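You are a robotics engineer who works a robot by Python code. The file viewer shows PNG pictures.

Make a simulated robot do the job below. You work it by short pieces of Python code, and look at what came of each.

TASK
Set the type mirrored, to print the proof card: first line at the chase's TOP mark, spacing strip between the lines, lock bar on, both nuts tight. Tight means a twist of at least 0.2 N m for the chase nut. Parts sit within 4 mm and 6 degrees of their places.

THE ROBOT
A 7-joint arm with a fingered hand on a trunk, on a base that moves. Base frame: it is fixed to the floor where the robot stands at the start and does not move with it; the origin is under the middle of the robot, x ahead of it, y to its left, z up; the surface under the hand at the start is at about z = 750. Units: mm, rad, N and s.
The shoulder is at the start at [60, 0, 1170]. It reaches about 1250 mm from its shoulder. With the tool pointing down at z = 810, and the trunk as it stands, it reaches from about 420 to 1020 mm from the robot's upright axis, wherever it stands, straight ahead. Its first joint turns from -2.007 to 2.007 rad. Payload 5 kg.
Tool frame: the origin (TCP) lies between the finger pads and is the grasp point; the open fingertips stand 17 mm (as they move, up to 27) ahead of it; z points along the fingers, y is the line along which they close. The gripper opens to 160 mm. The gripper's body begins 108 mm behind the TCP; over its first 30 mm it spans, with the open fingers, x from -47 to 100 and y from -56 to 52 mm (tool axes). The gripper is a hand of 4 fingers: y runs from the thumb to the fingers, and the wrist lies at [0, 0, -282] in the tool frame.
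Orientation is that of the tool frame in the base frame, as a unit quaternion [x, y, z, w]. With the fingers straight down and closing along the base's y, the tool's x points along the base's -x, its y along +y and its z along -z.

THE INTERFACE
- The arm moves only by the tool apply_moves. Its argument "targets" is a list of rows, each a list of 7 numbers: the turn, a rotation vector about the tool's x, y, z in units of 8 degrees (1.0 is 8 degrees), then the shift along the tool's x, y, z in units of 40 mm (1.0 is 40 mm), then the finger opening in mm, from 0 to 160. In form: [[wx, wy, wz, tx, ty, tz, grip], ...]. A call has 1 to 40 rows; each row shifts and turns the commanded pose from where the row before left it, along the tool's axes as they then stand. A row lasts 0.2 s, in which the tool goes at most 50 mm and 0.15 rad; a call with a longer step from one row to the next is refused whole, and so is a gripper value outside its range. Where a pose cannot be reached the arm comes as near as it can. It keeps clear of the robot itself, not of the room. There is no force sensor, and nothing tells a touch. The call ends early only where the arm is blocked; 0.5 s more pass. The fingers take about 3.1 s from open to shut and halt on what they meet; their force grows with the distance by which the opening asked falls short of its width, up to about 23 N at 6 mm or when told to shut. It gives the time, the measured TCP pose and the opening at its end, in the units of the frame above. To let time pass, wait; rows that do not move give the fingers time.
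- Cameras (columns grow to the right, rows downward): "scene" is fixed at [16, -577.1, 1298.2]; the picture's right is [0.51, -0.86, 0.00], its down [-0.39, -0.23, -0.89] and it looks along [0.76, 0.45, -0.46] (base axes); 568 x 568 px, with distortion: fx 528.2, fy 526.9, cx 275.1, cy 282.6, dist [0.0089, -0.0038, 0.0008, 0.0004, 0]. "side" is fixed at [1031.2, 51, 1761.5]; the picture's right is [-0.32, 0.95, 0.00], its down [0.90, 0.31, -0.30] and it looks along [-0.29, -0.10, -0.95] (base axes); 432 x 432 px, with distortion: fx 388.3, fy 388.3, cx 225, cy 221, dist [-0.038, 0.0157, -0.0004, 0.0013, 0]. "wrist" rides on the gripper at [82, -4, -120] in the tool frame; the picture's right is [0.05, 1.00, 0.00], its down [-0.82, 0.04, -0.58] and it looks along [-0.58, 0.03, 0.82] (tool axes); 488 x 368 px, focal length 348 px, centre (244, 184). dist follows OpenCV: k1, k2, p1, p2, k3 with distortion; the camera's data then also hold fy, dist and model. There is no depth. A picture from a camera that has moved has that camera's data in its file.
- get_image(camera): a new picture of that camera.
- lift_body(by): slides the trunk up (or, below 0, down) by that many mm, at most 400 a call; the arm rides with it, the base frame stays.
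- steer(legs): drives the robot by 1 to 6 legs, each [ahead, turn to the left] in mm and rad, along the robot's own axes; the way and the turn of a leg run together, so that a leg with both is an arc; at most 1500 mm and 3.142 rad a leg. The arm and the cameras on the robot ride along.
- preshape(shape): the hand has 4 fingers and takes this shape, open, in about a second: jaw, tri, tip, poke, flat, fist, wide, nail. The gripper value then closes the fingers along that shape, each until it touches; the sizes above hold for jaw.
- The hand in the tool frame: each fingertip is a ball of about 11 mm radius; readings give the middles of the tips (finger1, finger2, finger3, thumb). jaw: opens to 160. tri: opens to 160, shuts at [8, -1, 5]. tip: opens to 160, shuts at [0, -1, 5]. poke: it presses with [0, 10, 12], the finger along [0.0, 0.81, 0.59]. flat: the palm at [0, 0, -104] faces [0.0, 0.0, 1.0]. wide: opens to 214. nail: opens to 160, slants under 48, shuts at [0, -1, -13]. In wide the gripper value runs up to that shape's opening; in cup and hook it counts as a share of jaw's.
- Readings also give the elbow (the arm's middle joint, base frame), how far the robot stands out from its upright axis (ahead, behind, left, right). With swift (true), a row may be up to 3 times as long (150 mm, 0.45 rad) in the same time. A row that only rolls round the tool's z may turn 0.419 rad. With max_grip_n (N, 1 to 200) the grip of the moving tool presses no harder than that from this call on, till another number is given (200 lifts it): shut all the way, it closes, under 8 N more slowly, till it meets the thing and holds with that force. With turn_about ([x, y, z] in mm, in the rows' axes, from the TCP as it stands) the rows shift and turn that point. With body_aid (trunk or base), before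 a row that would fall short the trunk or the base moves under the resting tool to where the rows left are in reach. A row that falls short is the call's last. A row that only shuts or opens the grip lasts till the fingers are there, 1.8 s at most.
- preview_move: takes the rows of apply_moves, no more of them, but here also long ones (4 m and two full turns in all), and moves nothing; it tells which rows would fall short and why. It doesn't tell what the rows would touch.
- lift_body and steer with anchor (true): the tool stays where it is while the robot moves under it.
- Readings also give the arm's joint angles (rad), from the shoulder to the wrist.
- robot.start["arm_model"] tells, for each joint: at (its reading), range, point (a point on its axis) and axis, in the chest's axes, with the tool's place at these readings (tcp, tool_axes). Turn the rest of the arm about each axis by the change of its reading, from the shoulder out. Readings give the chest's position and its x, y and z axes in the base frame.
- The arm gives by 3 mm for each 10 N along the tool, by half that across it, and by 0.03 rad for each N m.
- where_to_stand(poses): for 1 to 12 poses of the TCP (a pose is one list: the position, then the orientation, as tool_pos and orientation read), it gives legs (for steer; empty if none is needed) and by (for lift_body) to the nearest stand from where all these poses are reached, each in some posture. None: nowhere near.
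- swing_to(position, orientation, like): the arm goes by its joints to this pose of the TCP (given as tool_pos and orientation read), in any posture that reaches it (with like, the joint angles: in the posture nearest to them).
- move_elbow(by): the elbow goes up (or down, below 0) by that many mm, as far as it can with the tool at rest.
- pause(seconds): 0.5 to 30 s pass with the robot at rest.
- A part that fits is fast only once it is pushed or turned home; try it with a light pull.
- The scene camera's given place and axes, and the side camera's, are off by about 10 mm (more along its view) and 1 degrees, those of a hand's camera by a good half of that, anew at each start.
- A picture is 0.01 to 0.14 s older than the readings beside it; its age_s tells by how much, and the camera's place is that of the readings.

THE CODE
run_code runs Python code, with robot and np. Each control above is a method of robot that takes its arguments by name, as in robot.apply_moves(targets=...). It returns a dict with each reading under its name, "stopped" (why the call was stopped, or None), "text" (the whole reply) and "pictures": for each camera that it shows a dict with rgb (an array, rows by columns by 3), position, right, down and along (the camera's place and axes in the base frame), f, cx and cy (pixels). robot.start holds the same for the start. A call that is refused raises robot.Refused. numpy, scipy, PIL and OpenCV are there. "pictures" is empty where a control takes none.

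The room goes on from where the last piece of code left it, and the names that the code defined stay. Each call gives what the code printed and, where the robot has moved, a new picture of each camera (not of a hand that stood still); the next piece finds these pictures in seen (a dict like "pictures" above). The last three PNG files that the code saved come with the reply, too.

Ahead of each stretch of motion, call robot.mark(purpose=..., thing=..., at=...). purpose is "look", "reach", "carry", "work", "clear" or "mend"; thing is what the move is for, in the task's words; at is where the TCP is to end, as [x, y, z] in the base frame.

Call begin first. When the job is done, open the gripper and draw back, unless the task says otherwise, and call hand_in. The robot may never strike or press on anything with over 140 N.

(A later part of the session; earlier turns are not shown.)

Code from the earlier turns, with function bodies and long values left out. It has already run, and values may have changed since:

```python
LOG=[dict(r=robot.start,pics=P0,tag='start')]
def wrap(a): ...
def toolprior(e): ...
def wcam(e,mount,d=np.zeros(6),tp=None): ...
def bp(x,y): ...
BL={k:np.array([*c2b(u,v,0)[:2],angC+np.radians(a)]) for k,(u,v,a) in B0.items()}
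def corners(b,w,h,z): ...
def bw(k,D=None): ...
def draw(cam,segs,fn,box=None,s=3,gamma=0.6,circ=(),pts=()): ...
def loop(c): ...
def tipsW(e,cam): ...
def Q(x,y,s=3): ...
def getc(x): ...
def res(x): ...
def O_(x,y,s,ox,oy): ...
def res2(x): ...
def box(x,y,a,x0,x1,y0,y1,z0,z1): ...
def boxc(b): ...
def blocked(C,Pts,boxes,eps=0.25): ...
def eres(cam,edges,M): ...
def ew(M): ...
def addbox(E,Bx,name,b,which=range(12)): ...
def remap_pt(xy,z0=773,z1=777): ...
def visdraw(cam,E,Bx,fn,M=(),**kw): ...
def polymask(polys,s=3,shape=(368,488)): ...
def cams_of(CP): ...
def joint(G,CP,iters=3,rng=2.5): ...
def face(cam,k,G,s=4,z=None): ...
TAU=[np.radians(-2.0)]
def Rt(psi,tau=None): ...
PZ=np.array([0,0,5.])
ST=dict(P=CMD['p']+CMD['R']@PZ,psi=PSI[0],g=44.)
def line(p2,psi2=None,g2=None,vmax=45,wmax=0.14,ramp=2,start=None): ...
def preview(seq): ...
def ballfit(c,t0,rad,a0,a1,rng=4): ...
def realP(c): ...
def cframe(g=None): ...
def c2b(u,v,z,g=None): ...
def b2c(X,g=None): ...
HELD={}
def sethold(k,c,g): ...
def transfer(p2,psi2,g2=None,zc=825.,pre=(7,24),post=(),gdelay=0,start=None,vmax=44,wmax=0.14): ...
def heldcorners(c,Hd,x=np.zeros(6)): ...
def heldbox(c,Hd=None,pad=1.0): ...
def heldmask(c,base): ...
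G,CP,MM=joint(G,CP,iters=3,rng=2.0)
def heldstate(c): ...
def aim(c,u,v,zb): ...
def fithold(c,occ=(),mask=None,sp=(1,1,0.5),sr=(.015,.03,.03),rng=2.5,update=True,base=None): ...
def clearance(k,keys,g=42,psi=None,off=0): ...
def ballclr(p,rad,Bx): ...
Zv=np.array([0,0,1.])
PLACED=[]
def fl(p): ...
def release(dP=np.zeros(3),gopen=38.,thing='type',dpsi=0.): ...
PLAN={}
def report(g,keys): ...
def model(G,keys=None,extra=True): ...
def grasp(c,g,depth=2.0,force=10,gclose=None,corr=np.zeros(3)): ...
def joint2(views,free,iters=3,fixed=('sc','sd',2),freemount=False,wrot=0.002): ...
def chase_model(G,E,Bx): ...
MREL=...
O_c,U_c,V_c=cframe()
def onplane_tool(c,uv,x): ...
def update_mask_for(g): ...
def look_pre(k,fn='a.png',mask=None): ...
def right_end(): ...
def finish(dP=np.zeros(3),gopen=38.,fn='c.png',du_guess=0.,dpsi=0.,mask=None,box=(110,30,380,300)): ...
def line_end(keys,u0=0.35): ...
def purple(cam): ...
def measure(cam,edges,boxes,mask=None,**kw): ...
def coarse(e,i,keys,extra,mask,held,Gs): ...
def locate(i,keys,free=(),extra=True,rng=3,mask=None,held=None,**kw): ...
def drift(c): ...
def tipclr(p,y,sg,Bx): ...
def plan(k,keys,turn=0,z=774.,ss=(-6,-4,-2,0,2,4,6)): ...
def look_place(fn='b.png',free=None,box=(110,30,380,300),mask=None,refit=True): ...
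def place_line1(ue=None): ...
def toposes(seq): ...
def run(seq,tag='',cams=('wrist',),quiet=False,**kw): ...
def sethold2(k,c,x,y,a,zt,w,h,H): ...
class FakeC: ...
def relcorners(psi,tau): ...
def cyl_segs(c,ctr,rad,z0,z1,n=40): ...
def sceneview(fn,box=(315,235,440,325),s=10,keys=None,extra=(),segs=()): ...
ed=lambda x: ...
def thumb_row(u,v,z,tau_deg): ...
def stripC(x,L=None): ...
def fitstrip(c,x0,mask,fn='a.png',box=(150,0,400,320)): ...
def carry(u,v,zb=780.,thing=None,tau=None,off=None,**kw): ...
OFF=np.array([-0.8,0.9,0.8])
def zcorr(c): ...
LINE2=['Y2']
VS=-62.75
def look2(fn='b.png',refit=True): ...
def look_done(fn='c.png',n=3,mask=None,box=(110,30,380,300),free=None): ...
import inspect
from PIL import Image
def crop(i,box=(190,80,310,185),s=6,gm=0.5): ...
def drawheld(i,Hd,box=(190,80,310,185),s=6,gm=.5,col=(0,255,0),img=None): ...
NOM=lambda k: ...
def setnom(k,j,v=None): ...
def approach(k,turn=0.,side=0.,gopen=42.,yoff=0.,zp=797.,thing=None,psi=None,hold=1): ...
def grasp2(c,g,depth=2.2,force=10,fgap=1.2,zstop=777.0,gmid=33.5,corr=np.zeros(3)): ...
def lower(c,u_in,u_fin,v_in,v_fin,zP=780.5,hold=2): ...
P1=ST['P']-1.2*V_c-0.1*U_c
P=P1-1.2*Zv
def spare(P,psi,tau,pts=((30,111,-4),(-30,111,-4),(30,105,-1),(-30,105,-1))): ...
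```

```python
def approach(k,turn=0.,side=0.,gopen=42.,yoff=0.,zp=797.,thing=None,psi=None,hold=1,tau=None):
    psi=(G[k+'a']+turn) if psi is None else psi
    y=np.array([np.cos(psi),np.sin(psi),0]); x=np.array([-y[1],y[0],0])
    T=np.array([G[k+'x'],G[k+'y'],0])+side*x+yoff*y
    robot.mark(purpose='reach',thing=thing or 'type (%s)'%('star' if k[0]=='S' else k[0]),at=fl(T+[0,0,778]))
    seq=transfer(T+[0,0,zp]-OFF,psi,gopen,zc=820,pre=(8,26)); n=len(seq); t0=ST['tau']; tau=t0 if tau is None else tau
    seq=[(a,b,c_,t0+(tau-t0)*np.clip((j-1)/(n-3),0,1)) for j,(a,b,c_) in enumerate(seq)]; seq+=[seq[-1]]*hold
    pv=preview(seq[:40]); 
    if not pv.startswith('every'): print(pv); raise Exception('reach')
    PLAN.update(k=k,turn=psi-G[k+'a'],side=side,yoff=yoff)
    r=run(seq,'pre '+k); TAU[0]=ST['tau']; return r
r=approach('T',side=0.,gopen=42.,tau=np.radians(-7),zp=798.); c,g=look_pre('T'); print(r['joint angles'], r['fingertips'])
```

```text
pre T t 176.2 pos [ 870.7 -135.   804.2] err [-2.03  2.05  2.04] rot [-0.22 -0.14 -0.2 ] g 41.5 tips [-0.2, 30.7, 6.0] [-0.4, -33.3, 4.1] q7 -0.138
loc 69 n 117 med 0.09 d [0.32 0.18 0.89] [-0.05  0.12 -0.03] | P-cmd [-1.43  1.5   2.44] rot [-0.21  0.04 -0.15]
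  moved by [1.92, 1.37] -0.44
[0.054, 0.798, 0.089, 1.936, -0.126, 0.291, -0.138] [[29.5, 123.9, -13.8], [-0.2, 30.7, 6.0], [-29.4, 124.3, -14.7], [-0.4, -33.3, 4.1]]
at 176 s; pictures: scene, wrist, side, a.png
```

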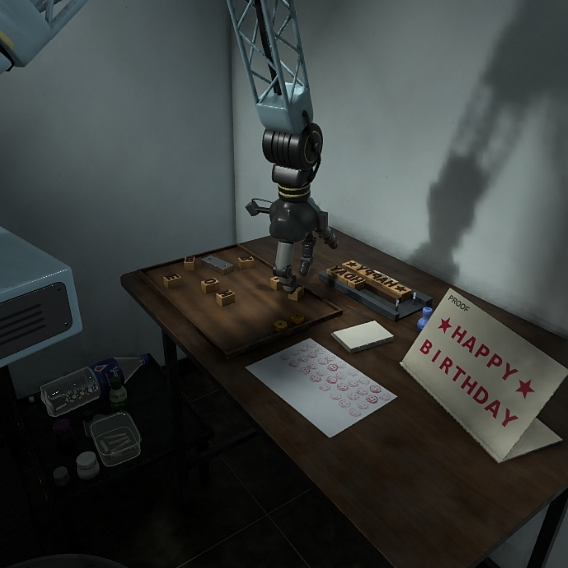

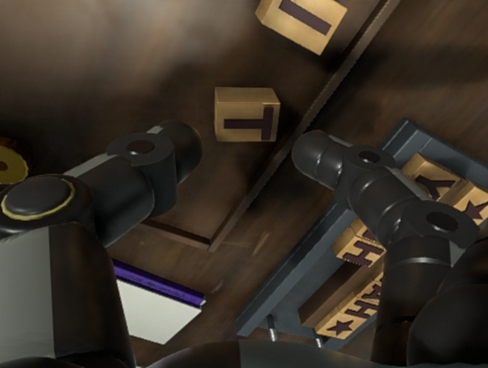

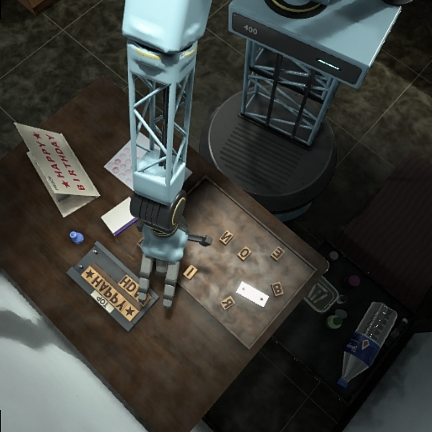

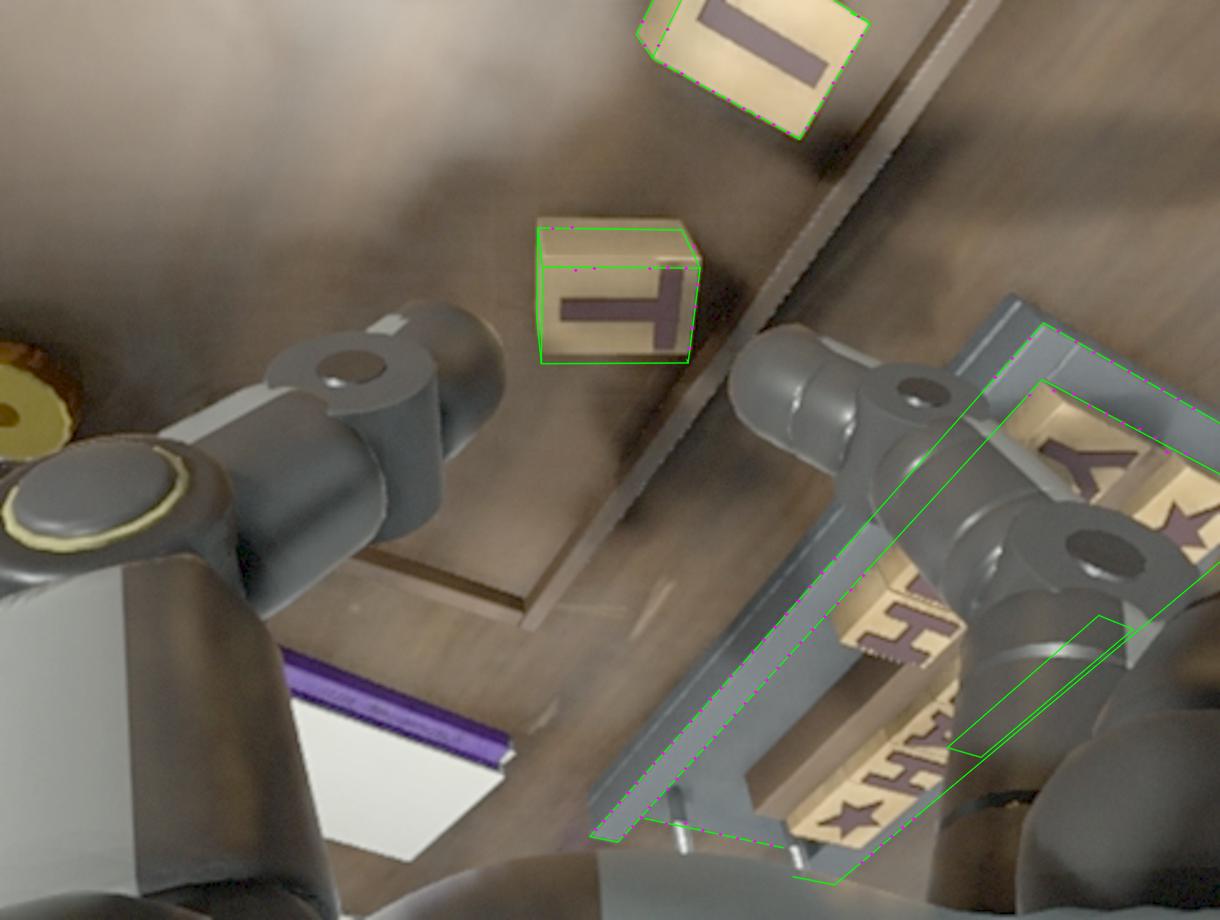

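```python
G['Ty']+=2.5; G['Tx']-=0.4
c,g=look_pre('T'); print(G['Tx'],G['Ty'],np.degrees(G['Ta']))
```

```text
loc 69 n 132 med 0.11 d [0.23 0.21 0.97] [-0.04  0.1  -0.02] | P-cmd [-1.52  1.52  2.52] rot [-0.2   0.02 -0.14]
  moved by [0.13, -0.16] -0.61
874.1766752294315 -132.39604038362387 2.794703045903321
at 176 s; pictures: a.png
```

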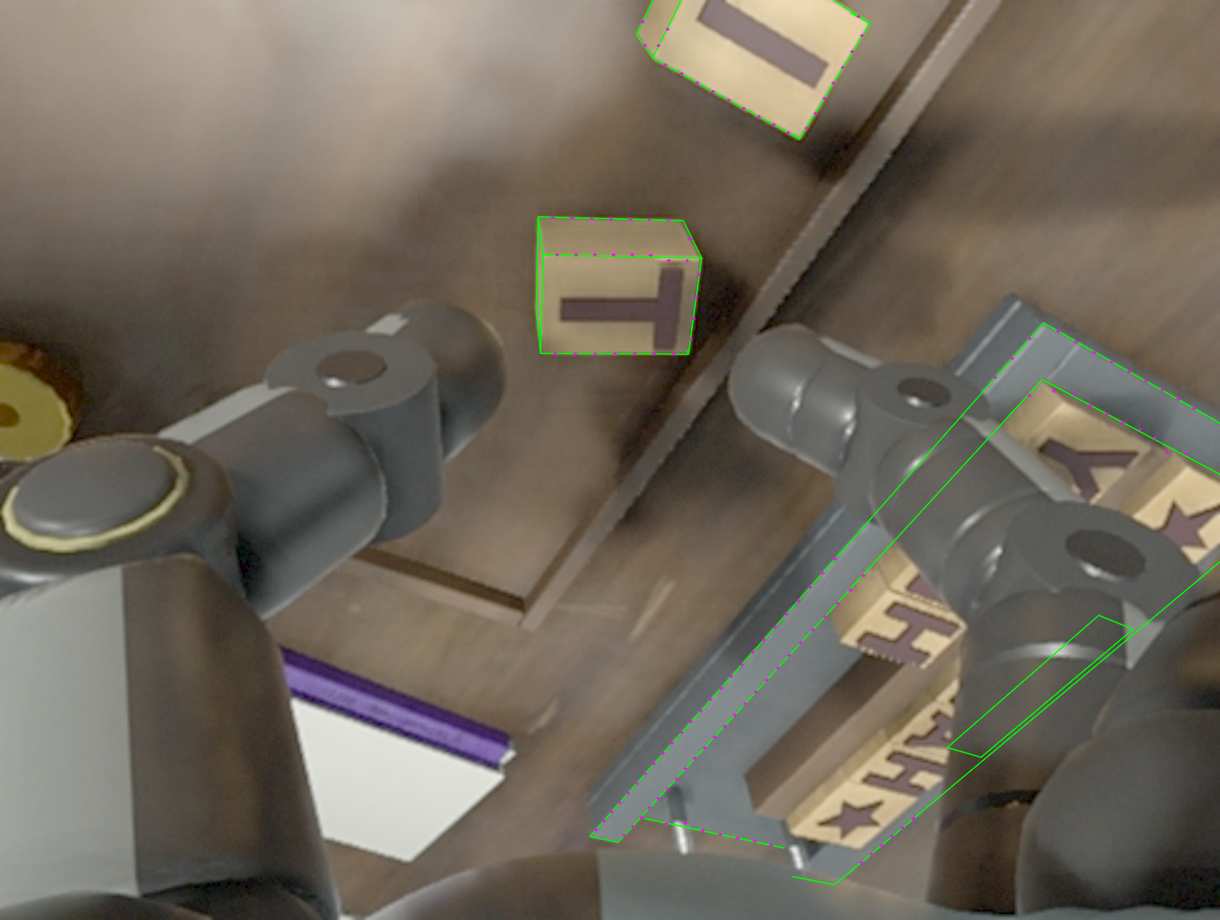

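```python
r,c,g=grasp(c,g,depth=2.6,corr=np.array([0,0.4,0.2])); print(r['grip_width'], r['fingertips'])
Image.fromarray(drawheld(-1,HELD)).save('d.png')
```

```text
grip T t 178.5 pos [ 874.2 -132.6  778.6] err [-0.89  0.95  2.86] rot [-0.16 -0.14 -0.24] g 27.4 tips [-0.3, 24.1, 5.9] [-0.3, -27.4, 3.6] q7 -0.119
loc 70 n 118 med 0.13 d [-0.11  0.25  0.74] [ 0.06  0.07 -0.08] | P-cmd [-0.73  0.71  2.93] rot [-0.06 -0.01 -0.27]
  pushed by [0.28, 0.02] 0.28  depth 1.99
in hand: top centre [ 0.46 -0.24  2.97]
27.4 [[30.1, 113.4, -4.8], [-0.3, 24.1, 5.9], [-30.4, 112.7, -4.5], [-0.3, -27.4, 3.6]]
at 178 s; pictures: scene, wrist, side, d.png
```

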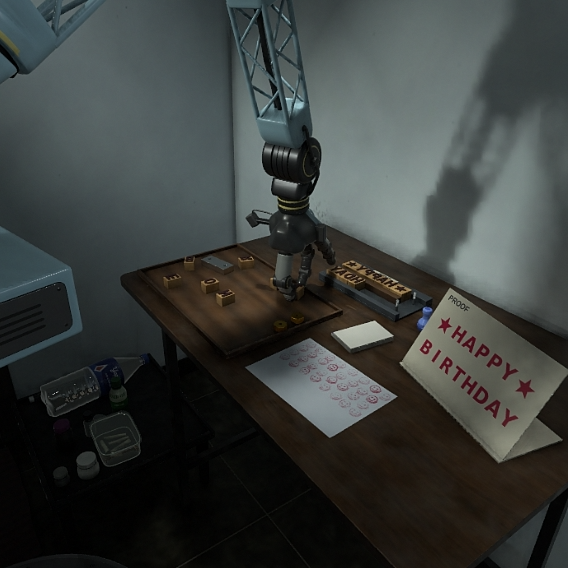

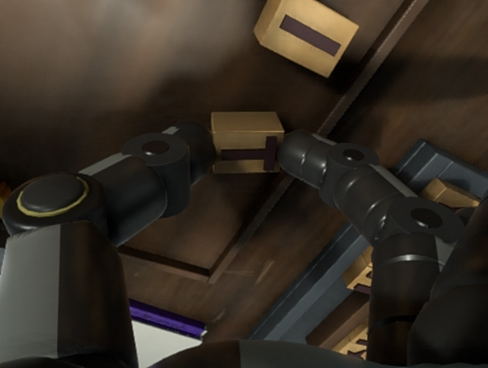

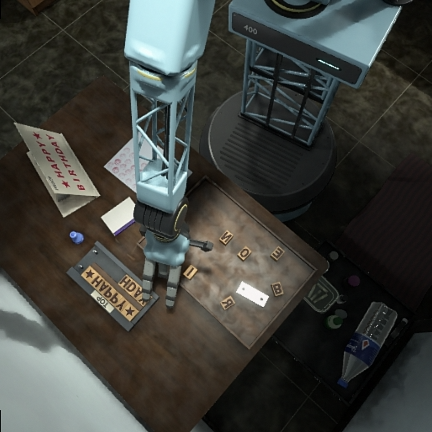

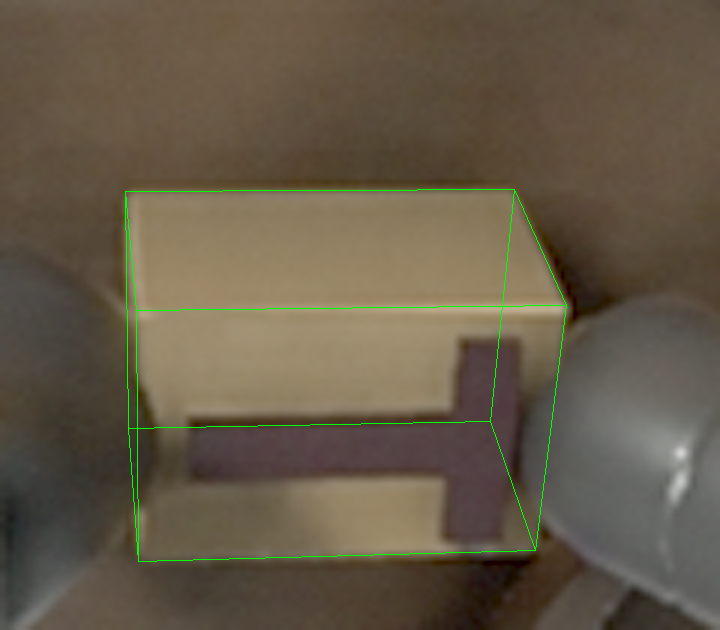

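```python
OFFC=np.array([-1.2,-0.3,0.8])
r=carry(89.8+12.6,VS-0.1,zb=780.5); print(r['grip_width'],r['joint angles']); c,g=look2()
a=drawheld(-1,HELD['0']); a=drawheld(-1,HELD,col=(255,0,0),img=a); Image.fromarray(np.hstack([crop(-2),a])).save('d.png')
```

```text
hover T t 180.7 pos [ 962.9 -250.1  805.7] err [1.86 0.47 2.34] rot [-0.15  0.17  0.17] g 27.5 tips [-0.3, 24.1, 5.9] [-0.3, -27.4, 3.6] q7 0.115
27.5 [0.086, 0.925, -0.014, 1.602, -0.01, 0.496, 0.115]
loc 71 n 287 med 0.15 d [ 0.11  0.19 -0.08] [-0.08  0.2   0.  ] | P-cmd [ 0.83 -0.14  1.39] rot [-0.21  0.3   0.09]
hold n 44 med 0.07 shift [ 0.38 -0.15 -0.51] rot [-0.08 -0.74  0.26]
held: mid [101.28 -61.25 791.92] bottom z 781.58 yaw -0.26 lean [-0.34  0.04] u range 90.00 112.57 v range -77.35 -45.16
  H1 u 78.52 (67.48..89.56) v -62.58 yaw 0.18
  pinch z 799.78
  bottom v -77.35..-45.20  u 90.34..112.57 z 781.58 | finger z 801.75 thumb z 797.93 | strip v -39.22 yaw -0.04
at 181 s; pictures: scene, wrist, side, b.png, d.png
```

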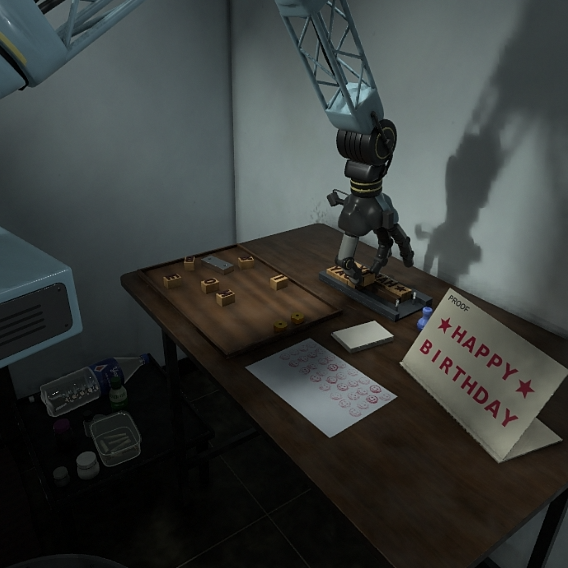

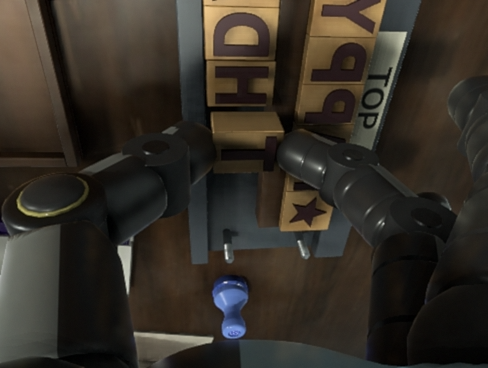

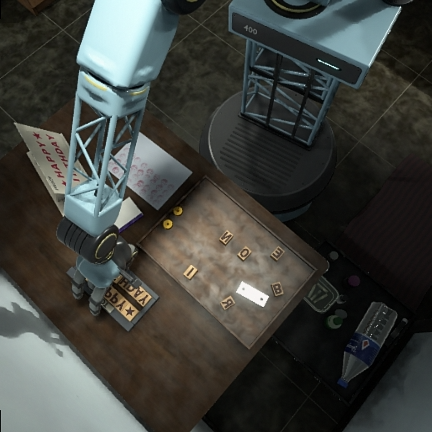

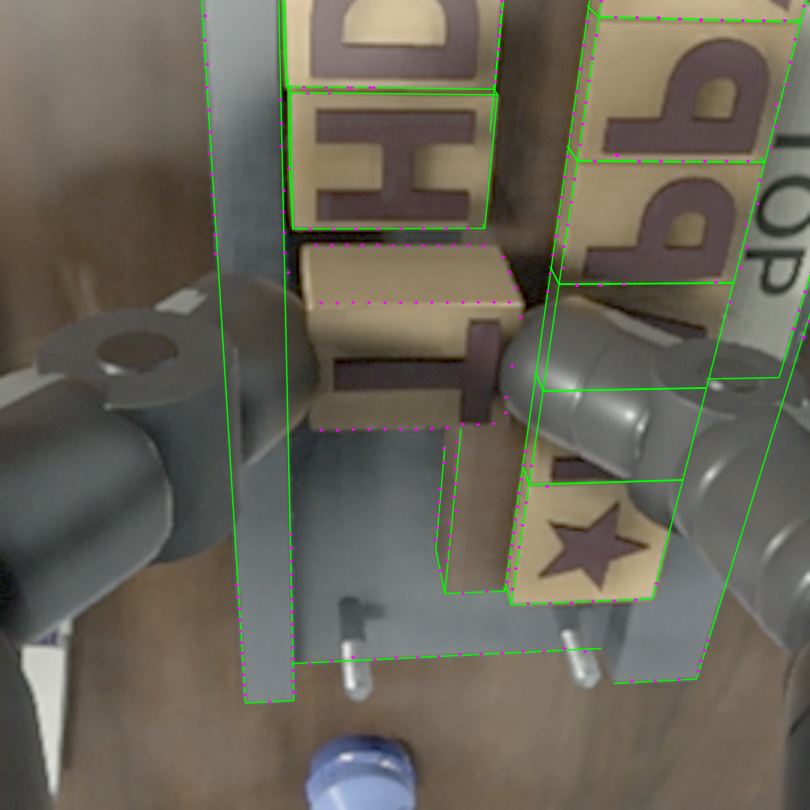

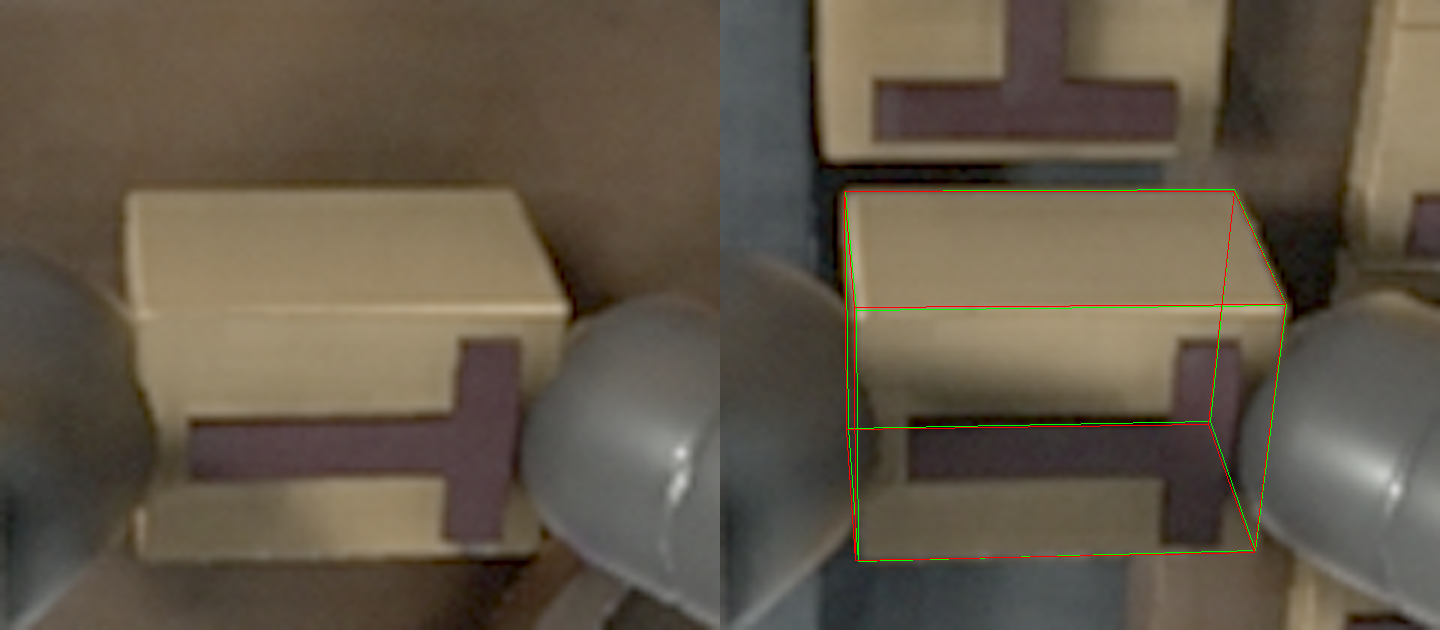

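```python
SS=np.array([-1.3,-0.3,1.4]); du,dv,dz=drift(c); print(du,dv,dz)
r=lower(c,89.6+12.3-du,NOM(4)+0.2-du,-62.9-dv,-62.85-dv,zP=788.3-dz,hold=3)
setnom('H1',3,-62.6); c,g=look2(refit=False)
```

```text
0.6647851588810497 -1.3359828063337718 0.008180674777036013
held: mid [101.28 -61.25 791.92] bottom z 781.58 yaw -0.26 lean [-0.34  0.04] u range 90.00 112.57 v range -77.35 -45.16
low T t 182.4 pos [ 962.3 -248.8  795.6] err [ 0.78 -0.09  3.73] rot [-0.24  0.11 -0.1 ] g 27.5 tips [-0.3, 24.1, 5.9] [-0.3, -27.4, 3.6] q7 0.117
loc 72 n 279 med 0.16 d [-0.65  0.22 -0.3 ] [-0.04  0.12 -0.02] | P-cmd [-0.99 -0.53  2.38] rot [-0.2   0.23 -0.09]
hold n 31 med 0.09 shift [ 0.08 -0.01 -0.19] rot [ 0.43 -0.21  0.13]
held: mid [100.42 -63.04 781.42] bottom z 771.08 yaw -0.17 lean [-0.33  0.02] u range 89.17 111.68 v range -79.11 -46.97
  H1 u 77.45 (66.41..88.49) v -62.62 yaw 0.32
  pinch z 789.28
  in-hand picture shift px 0.0 0.0 1.0
  bottom v -79.11..-46.99  u 89.50..111.68 z 771.08 | finger z 791.27 thumb z 787.40 | strip v -39.21 yaw -0.07
at 182 s; pictures: scene, wrist, side, b.png
```

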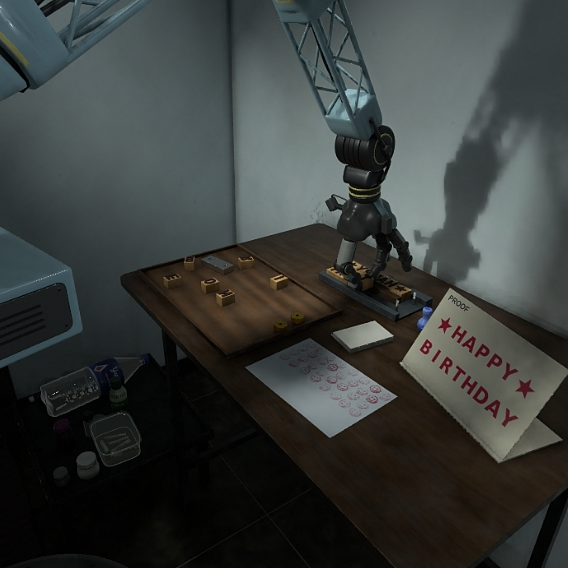

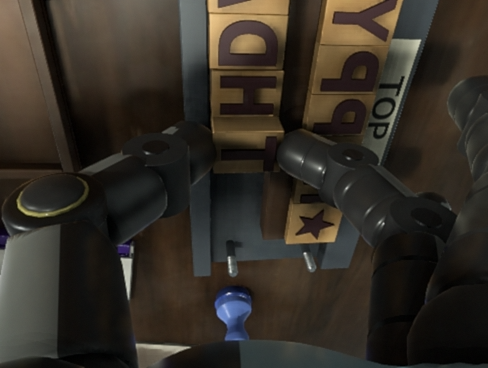

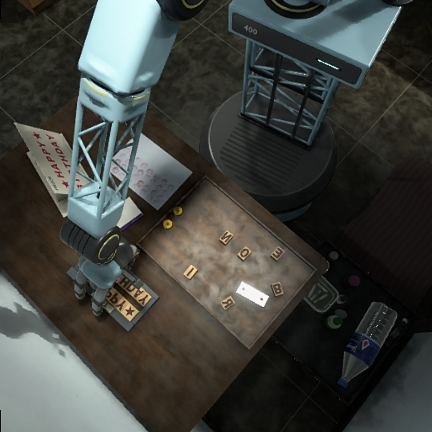

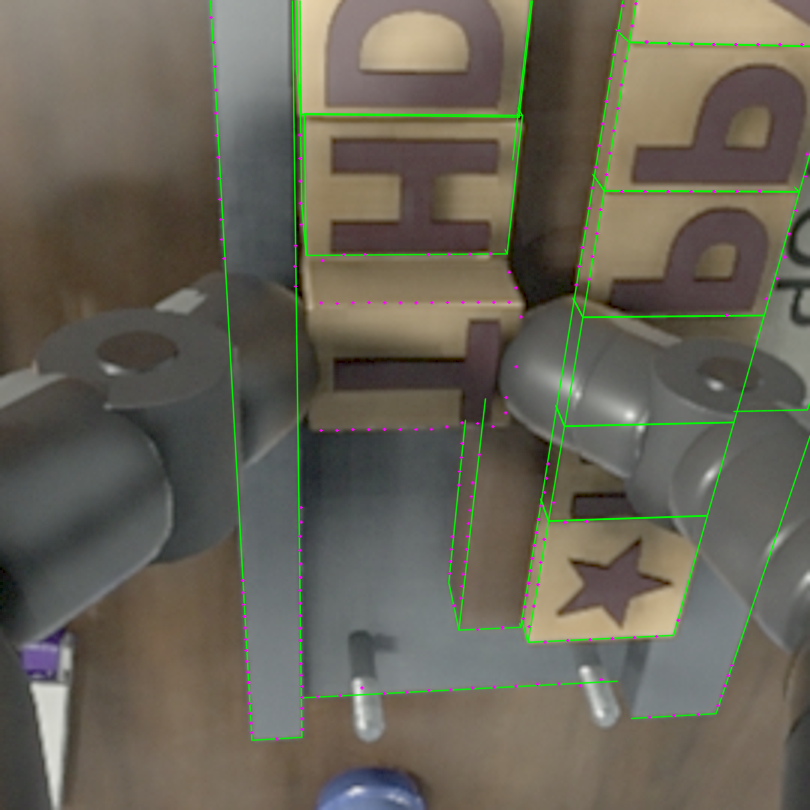

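```python
c,g=finish(dP=0.15*V_c-1.2*Zv-0.2*U_c,gopen=37.); LINE2.append('T')
```

```text
release t 184.2 pos [ 962.  -246.9  792.4] err [0.27 1.69 1.73] rot [-0.24  0.11 -0.1 ] g 35.8 tips [-1.2, 28.5, 6.1] [0.2, -30.7, 4.1] q7 0.117
loc 73 n 298 med 0.2 d [-0.38 -0.72  1.01] [0.08 0.27 0.04] | P-cmd [-1.   -0.68  2.71] rot [-0.09  0.36 -0.08]
  D u 55.80 (44.76..66.84) v -63.23 yaw 0.54
  H1 u 77.86 (66.82..88.90) v -62.60 yaw 0.43
  T u 101.53 (90.49..112.57) v -62.87 yaw 0.95
at 184 s; pictures: scene, wrist, side, c.png
```

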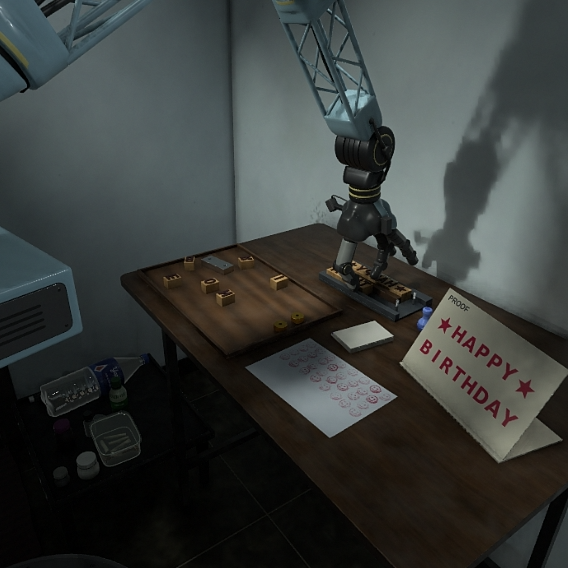

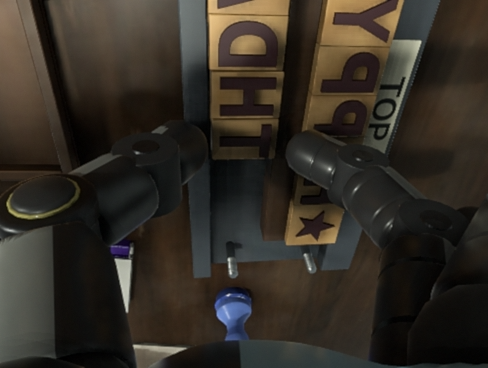

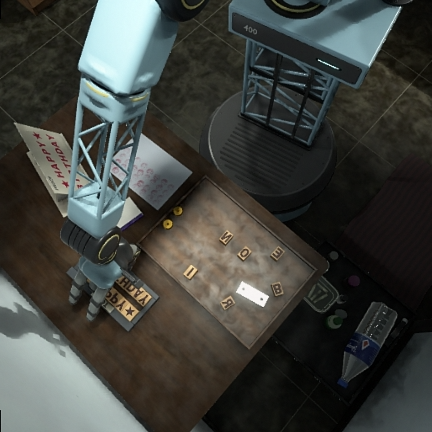

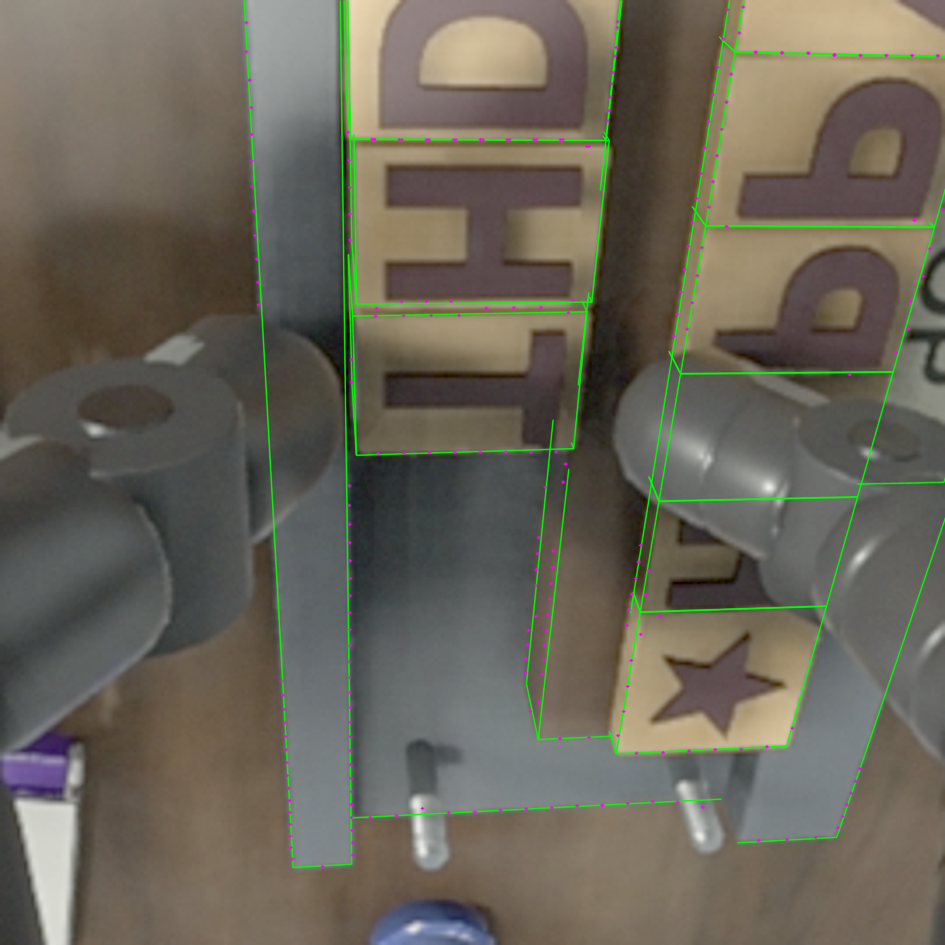

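```python
c63=LOG[63]['cam']; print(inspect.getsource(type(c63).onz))
RIM=np.array([c63.onz(np.array(p,float),761.5) for p in ((0,46),(146,308))]); print(RIM)
c69=LOG[69]['cam']; RIM2=np.array([c69.onz(np.array(p,float)/2.5,761.5) for p in ((968,0),(524,610))]); print(RIM2)
def rimd(p):
    a,b=RIM2[1,:2],RIM[1,:2]; d=(b-a)/np.linalg.norm(b-a); return float(np.cross(d,np.array(p[:2])-a))
for k in ('R','I','B'):
    y=np.array([np.cos(G[k+'a']),np.sin(G[k+'a'])]); C=np.array([G[k+'x'],G[k+'y']])
    print(k,'centre',rimd(C),'thumb',rimd(C-32*y),rimd(C-40*y),'finger',rimd(C+30*y),rimd(C+38*y))
left=[q for q in BL if q not in PLACED]
for z in (778,777,776,775): print(z,plan('R',left,0,z=z,ss=(-3,-1,0)))
```

```text
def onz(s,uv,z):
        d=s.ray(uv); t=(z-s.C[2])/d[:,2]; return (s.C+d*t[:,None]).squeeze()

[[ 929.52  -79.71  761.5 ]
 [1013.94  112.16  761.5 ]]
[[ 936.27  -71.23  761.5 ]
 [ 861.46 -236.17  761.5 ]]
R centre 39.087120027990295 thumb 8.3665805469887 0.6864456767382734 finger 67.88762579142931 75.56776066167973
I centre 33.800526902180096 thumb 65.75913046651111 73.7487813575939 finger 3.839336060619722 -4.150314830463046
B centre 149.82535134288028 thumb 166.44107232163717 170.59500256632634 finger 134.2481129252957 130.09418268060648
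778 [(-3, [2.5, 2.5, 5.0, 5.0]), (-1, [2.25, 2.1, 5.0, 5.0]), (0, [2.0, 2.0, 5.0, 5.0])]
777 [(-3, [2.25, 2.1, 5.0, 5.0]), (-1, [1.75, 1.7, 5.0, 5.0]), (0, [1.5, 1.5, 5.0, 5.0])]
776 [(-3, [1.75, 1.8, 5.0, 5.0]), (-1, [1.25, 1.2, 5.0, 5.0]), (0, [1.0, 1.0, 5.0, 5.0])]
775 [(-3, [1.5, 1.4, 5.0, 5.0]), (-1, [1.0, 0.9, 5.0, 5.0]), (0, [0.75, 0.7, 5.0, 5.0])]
at 184 s; pictures: none, as the robot has not moved
```

```python
OFF=np.array([-0.8,0.9,1.6])
r=approach('R',side=-1.,gopen=36.5,yoff=-0.8,tau=np.radians(-6),zp=798.); c,g=look_pre('R',mask=MREL); print(r['joint angles'], r['fingertips'])
```

```text
pre R t 189.7 pos [940.2  34.5 803.5] err [0.45 0.94 2.13] rot [-0.08  0.06  0.16] g 36.0 tips [-0.1, 29.1, 5.8] [0.2, -30.7, 4.1] q7 -1.866
loc 74 n 69 med 0.22 d [ 0.61 -0.41  1.27] [-0.05 -0.01  0.  ] | P-cmd [0.74 0.53 2.96] rot [-0.11  0.04  0.06]
  moved by [0.0, -0.04] -0.51
[0.201, 1.073, 0.691, 1.59, -0.742, 0.843, -1.866] [[30.0, 123.5, -15.4], [-0.1, 29.1, 5.8], [-29.6, 122.6, -13.1], [0.2, -30.7, 4.1]]
at 190 s; pictures: scene, wrist, side, a.png
```

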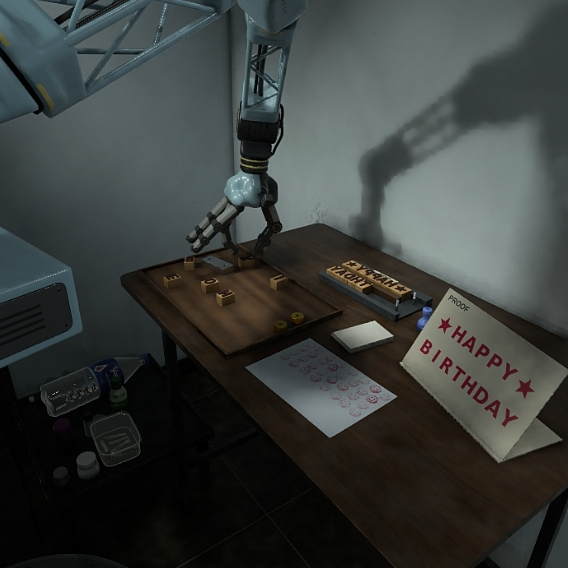

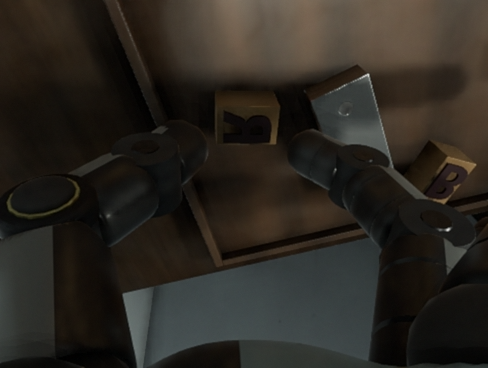

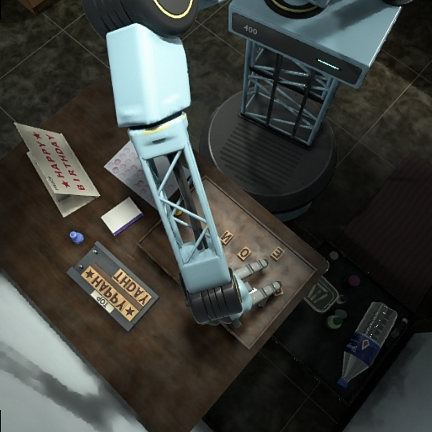

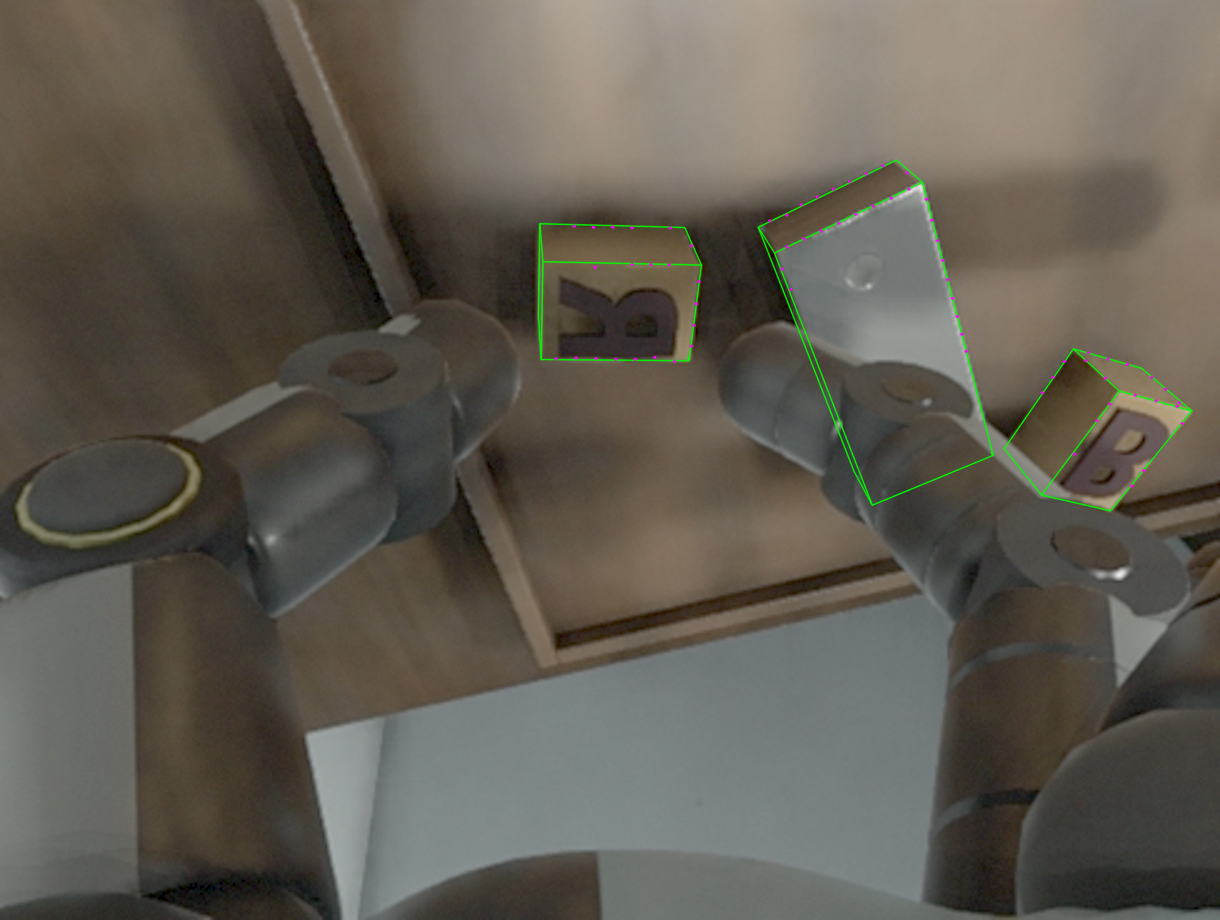

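```python
r,c,g=grasp2(c,g,depth=2.2,fgap=1.8,gmid=33.2,corr=np.array([0,0,0.3])); print(r['grip_width'], r['fingertips'])
Image.fromarray(drawheld(-1,HELD)).save('d.png')
```

```text
yoff -1.2770986723803723
grip R t 192.2 pos [938.4  33.5 778.9] err [-0.18 -0.06  3.1 ] rot [-0.11  0.08  0.06] g 30.2 tips [0.5, 23.6, 5.8] [-0.5, -26.9, 2.7] q7 -1.845
loc 75 n 62 med 0.14 d [ 0.89 -0.95  1.17] [0.02 0.01 0.03] | P-cmd [ 0.54 -1.15  3.89] rot [-0.07  0.06  0.05]
  pushed by [0.38, 0.38] 0.44  depth 0.97
in hand: top centre [-0.95  0.49  4.08]
30.2 [[30.1, 108.7, -1.7], [0.5, 23.6, 5.8], [-30.3, 108.7, -3.6], [-0.5, -26.9, 2.7]]
at 192 s; pictures: scene, wrist, side, d.png
```

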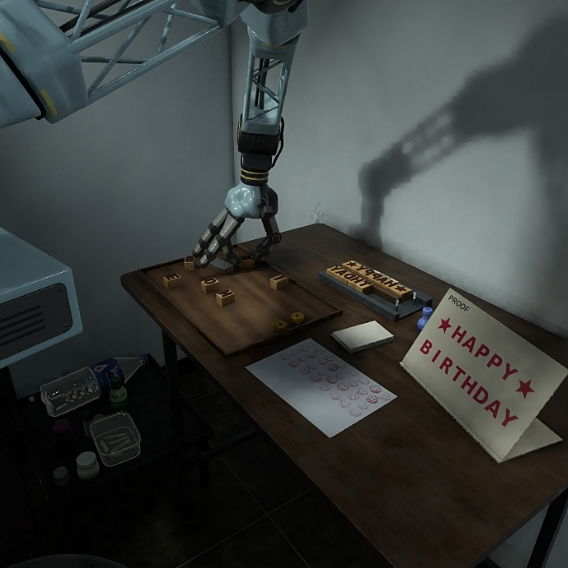

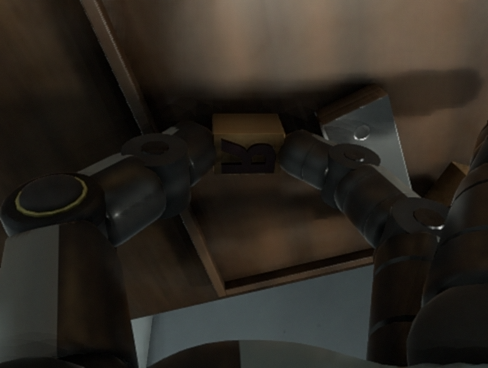

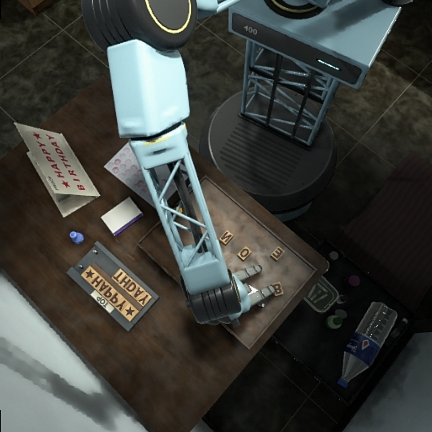

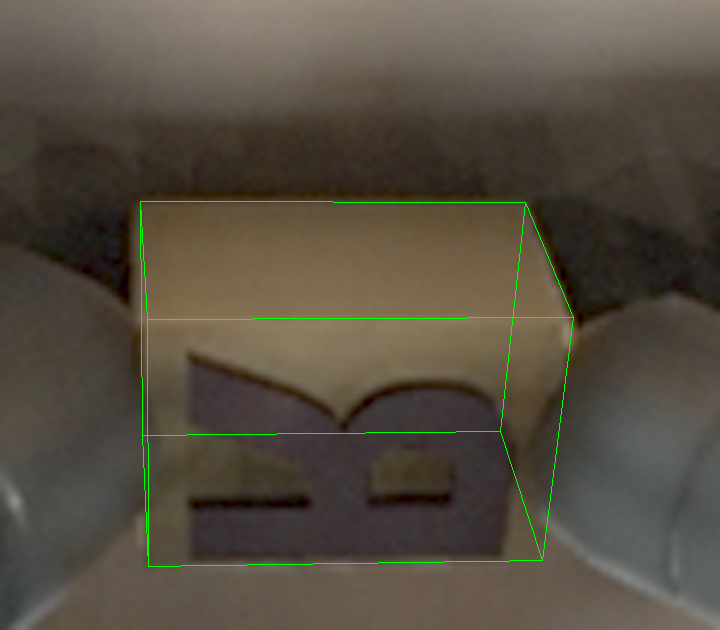

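```python
r=carry(112.6+12.8,VS-0.1,zb=780.5); print(r['grip_width'],r['joint angles']); c,g=look2()
a=drawheld(-1,HELD['0']); a=drawheld(-1,HELD,col=(255,0,0),img=a); Image.fromarray(np.hstack([crop(-2),a])).save('d.png')
```

```text
hover R t 197.7 pos [ 953.1 -269.8  807.8] err [0.92 0.41 3.42] rot [ 0.01 -0.12  0.18] g 30.2 tips [0.5, 23.6, 5.8] [-0.5, -26.9, 2.7] q7 0.079
30.2 [0.129, 0.92, 0.0, 1.6, -0.014, 0.513, 0.079]
loc 76 n 223 med 0.22 d [-0.59 -1.62  0.27] [0.31 0.01 0.29] | P-cmd [-0.58 -1.81  3.03] rot [ 0.31 -0.1   0.43]
hold n 41 med 0.04 shift [-0.05 -0.25  0.33] rot [-0.05  0.21  0.08]
held: mid [126.5  -61.91 792.71] bottom z 782.37 yaw 0.37 lean [ 0.16 -0.01] u range 115.27 137.72 v range -78.01 -45.81
  T u 101.73 (90.69..112.77) v -62.86 yaw -0.76
  pinch z 802.44
  bottom v -78.00..-45.81  u 115.27..137.56 z 782.37 | finger z 804.10 thumb z 801.92 | strip v -39.25 yaw 0.03
at 198 s; pictures: scene, wrist, side, b.png, d.png
```

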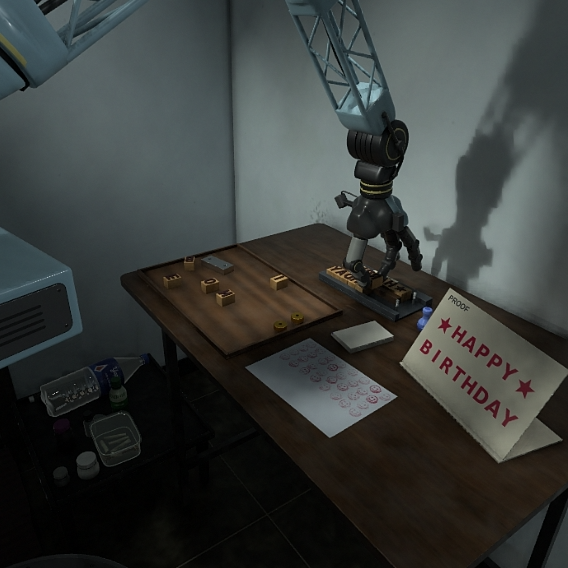

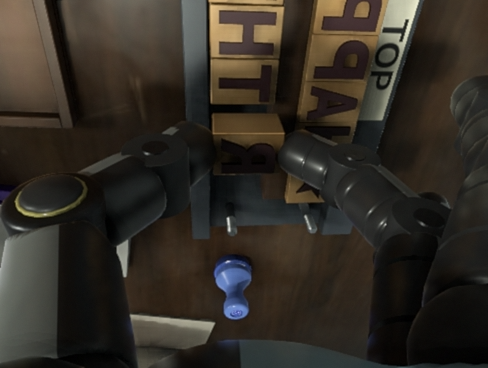

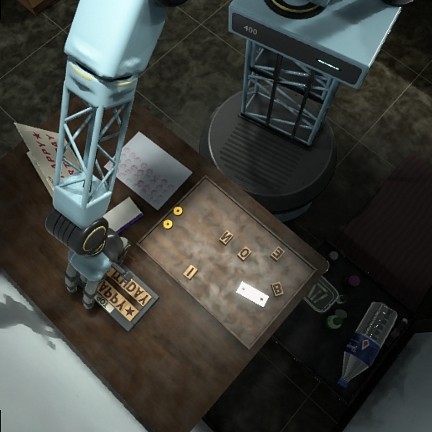

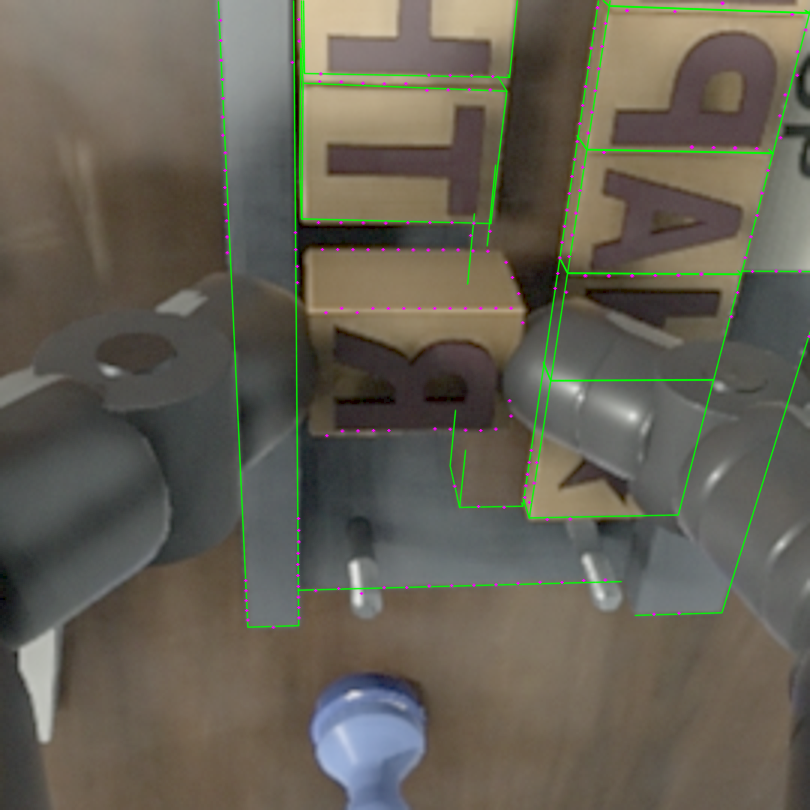

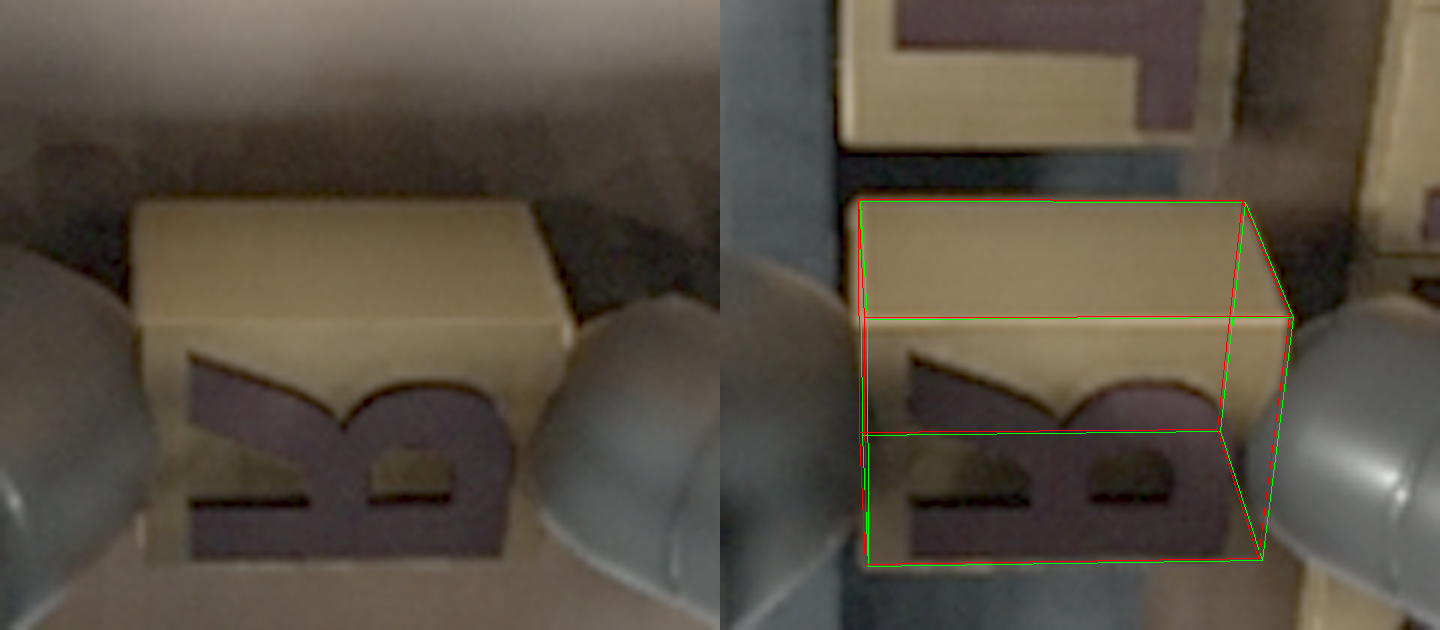

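```python
HELD['t']=HELD['t']+np.array([0.55,-0.3,-0.8])
SS=np.array([-0.9,-0.9,3.1]); du,dv,dz=drift(c); print(du,dv,dz)
r=lower(c,112.8+12.5-du,NOM(5)+0.1-du,-62.9-dv,-62.85-dv,zP=788.8-dz,hold=3)
setnom('T',4,-62.9); c,g=look2(refit=False)
```

```text
-0.5047436997684748 -0.44456669973155155 0.05233157533253467
held: mid [125.95 -62.29 793.47] bottom z 783.13 yaw 0.37 lean [ 0.16 -0.01] u range 114.73 137.17 v range -78.39 -46.19
low R t 199.3 pos [ 953.  -267.   794.4] err [-0.36  0.02  3.7 ] rot [-0.13 -0.09  0.12] g 30.2 tips [0.5, 23.6, 5.8] [-0.5, -26.9, 2.7] q7 0.093
loc 77 n 257 med 0.21 d [-0.31 -0.64  0.3 ] [0.21 0.13 0.14] | P-cmd [-0.96 -1.24  2.58] rot [0.14 0.06 0.2 ]
hold n 24 med 0.16 shift [-0.11  0.15 -0.  ] rot [ 0.2   1.01 -0.39]
held: mid [122.21 -62.99 779.35] bottom z 769.00 yaw -0.23 lean [0.08 0.02] u range 111.06 133.35 v range -79.06 -46.91
  T u 99.57 (88.53..110.61) v -63.07 yaw 0.42
  pinch z 788.31
  in-hand picture shift px 0.25 0.0 1.0
  bottom v -79.06..-46.93  u 111.06..133.27 z 769.00 | finger z 789.94 thumb z 787.83 | strip v -39.12 yaw -0.03
at 199 s; pictures: scene, wrist, side, b.png
```

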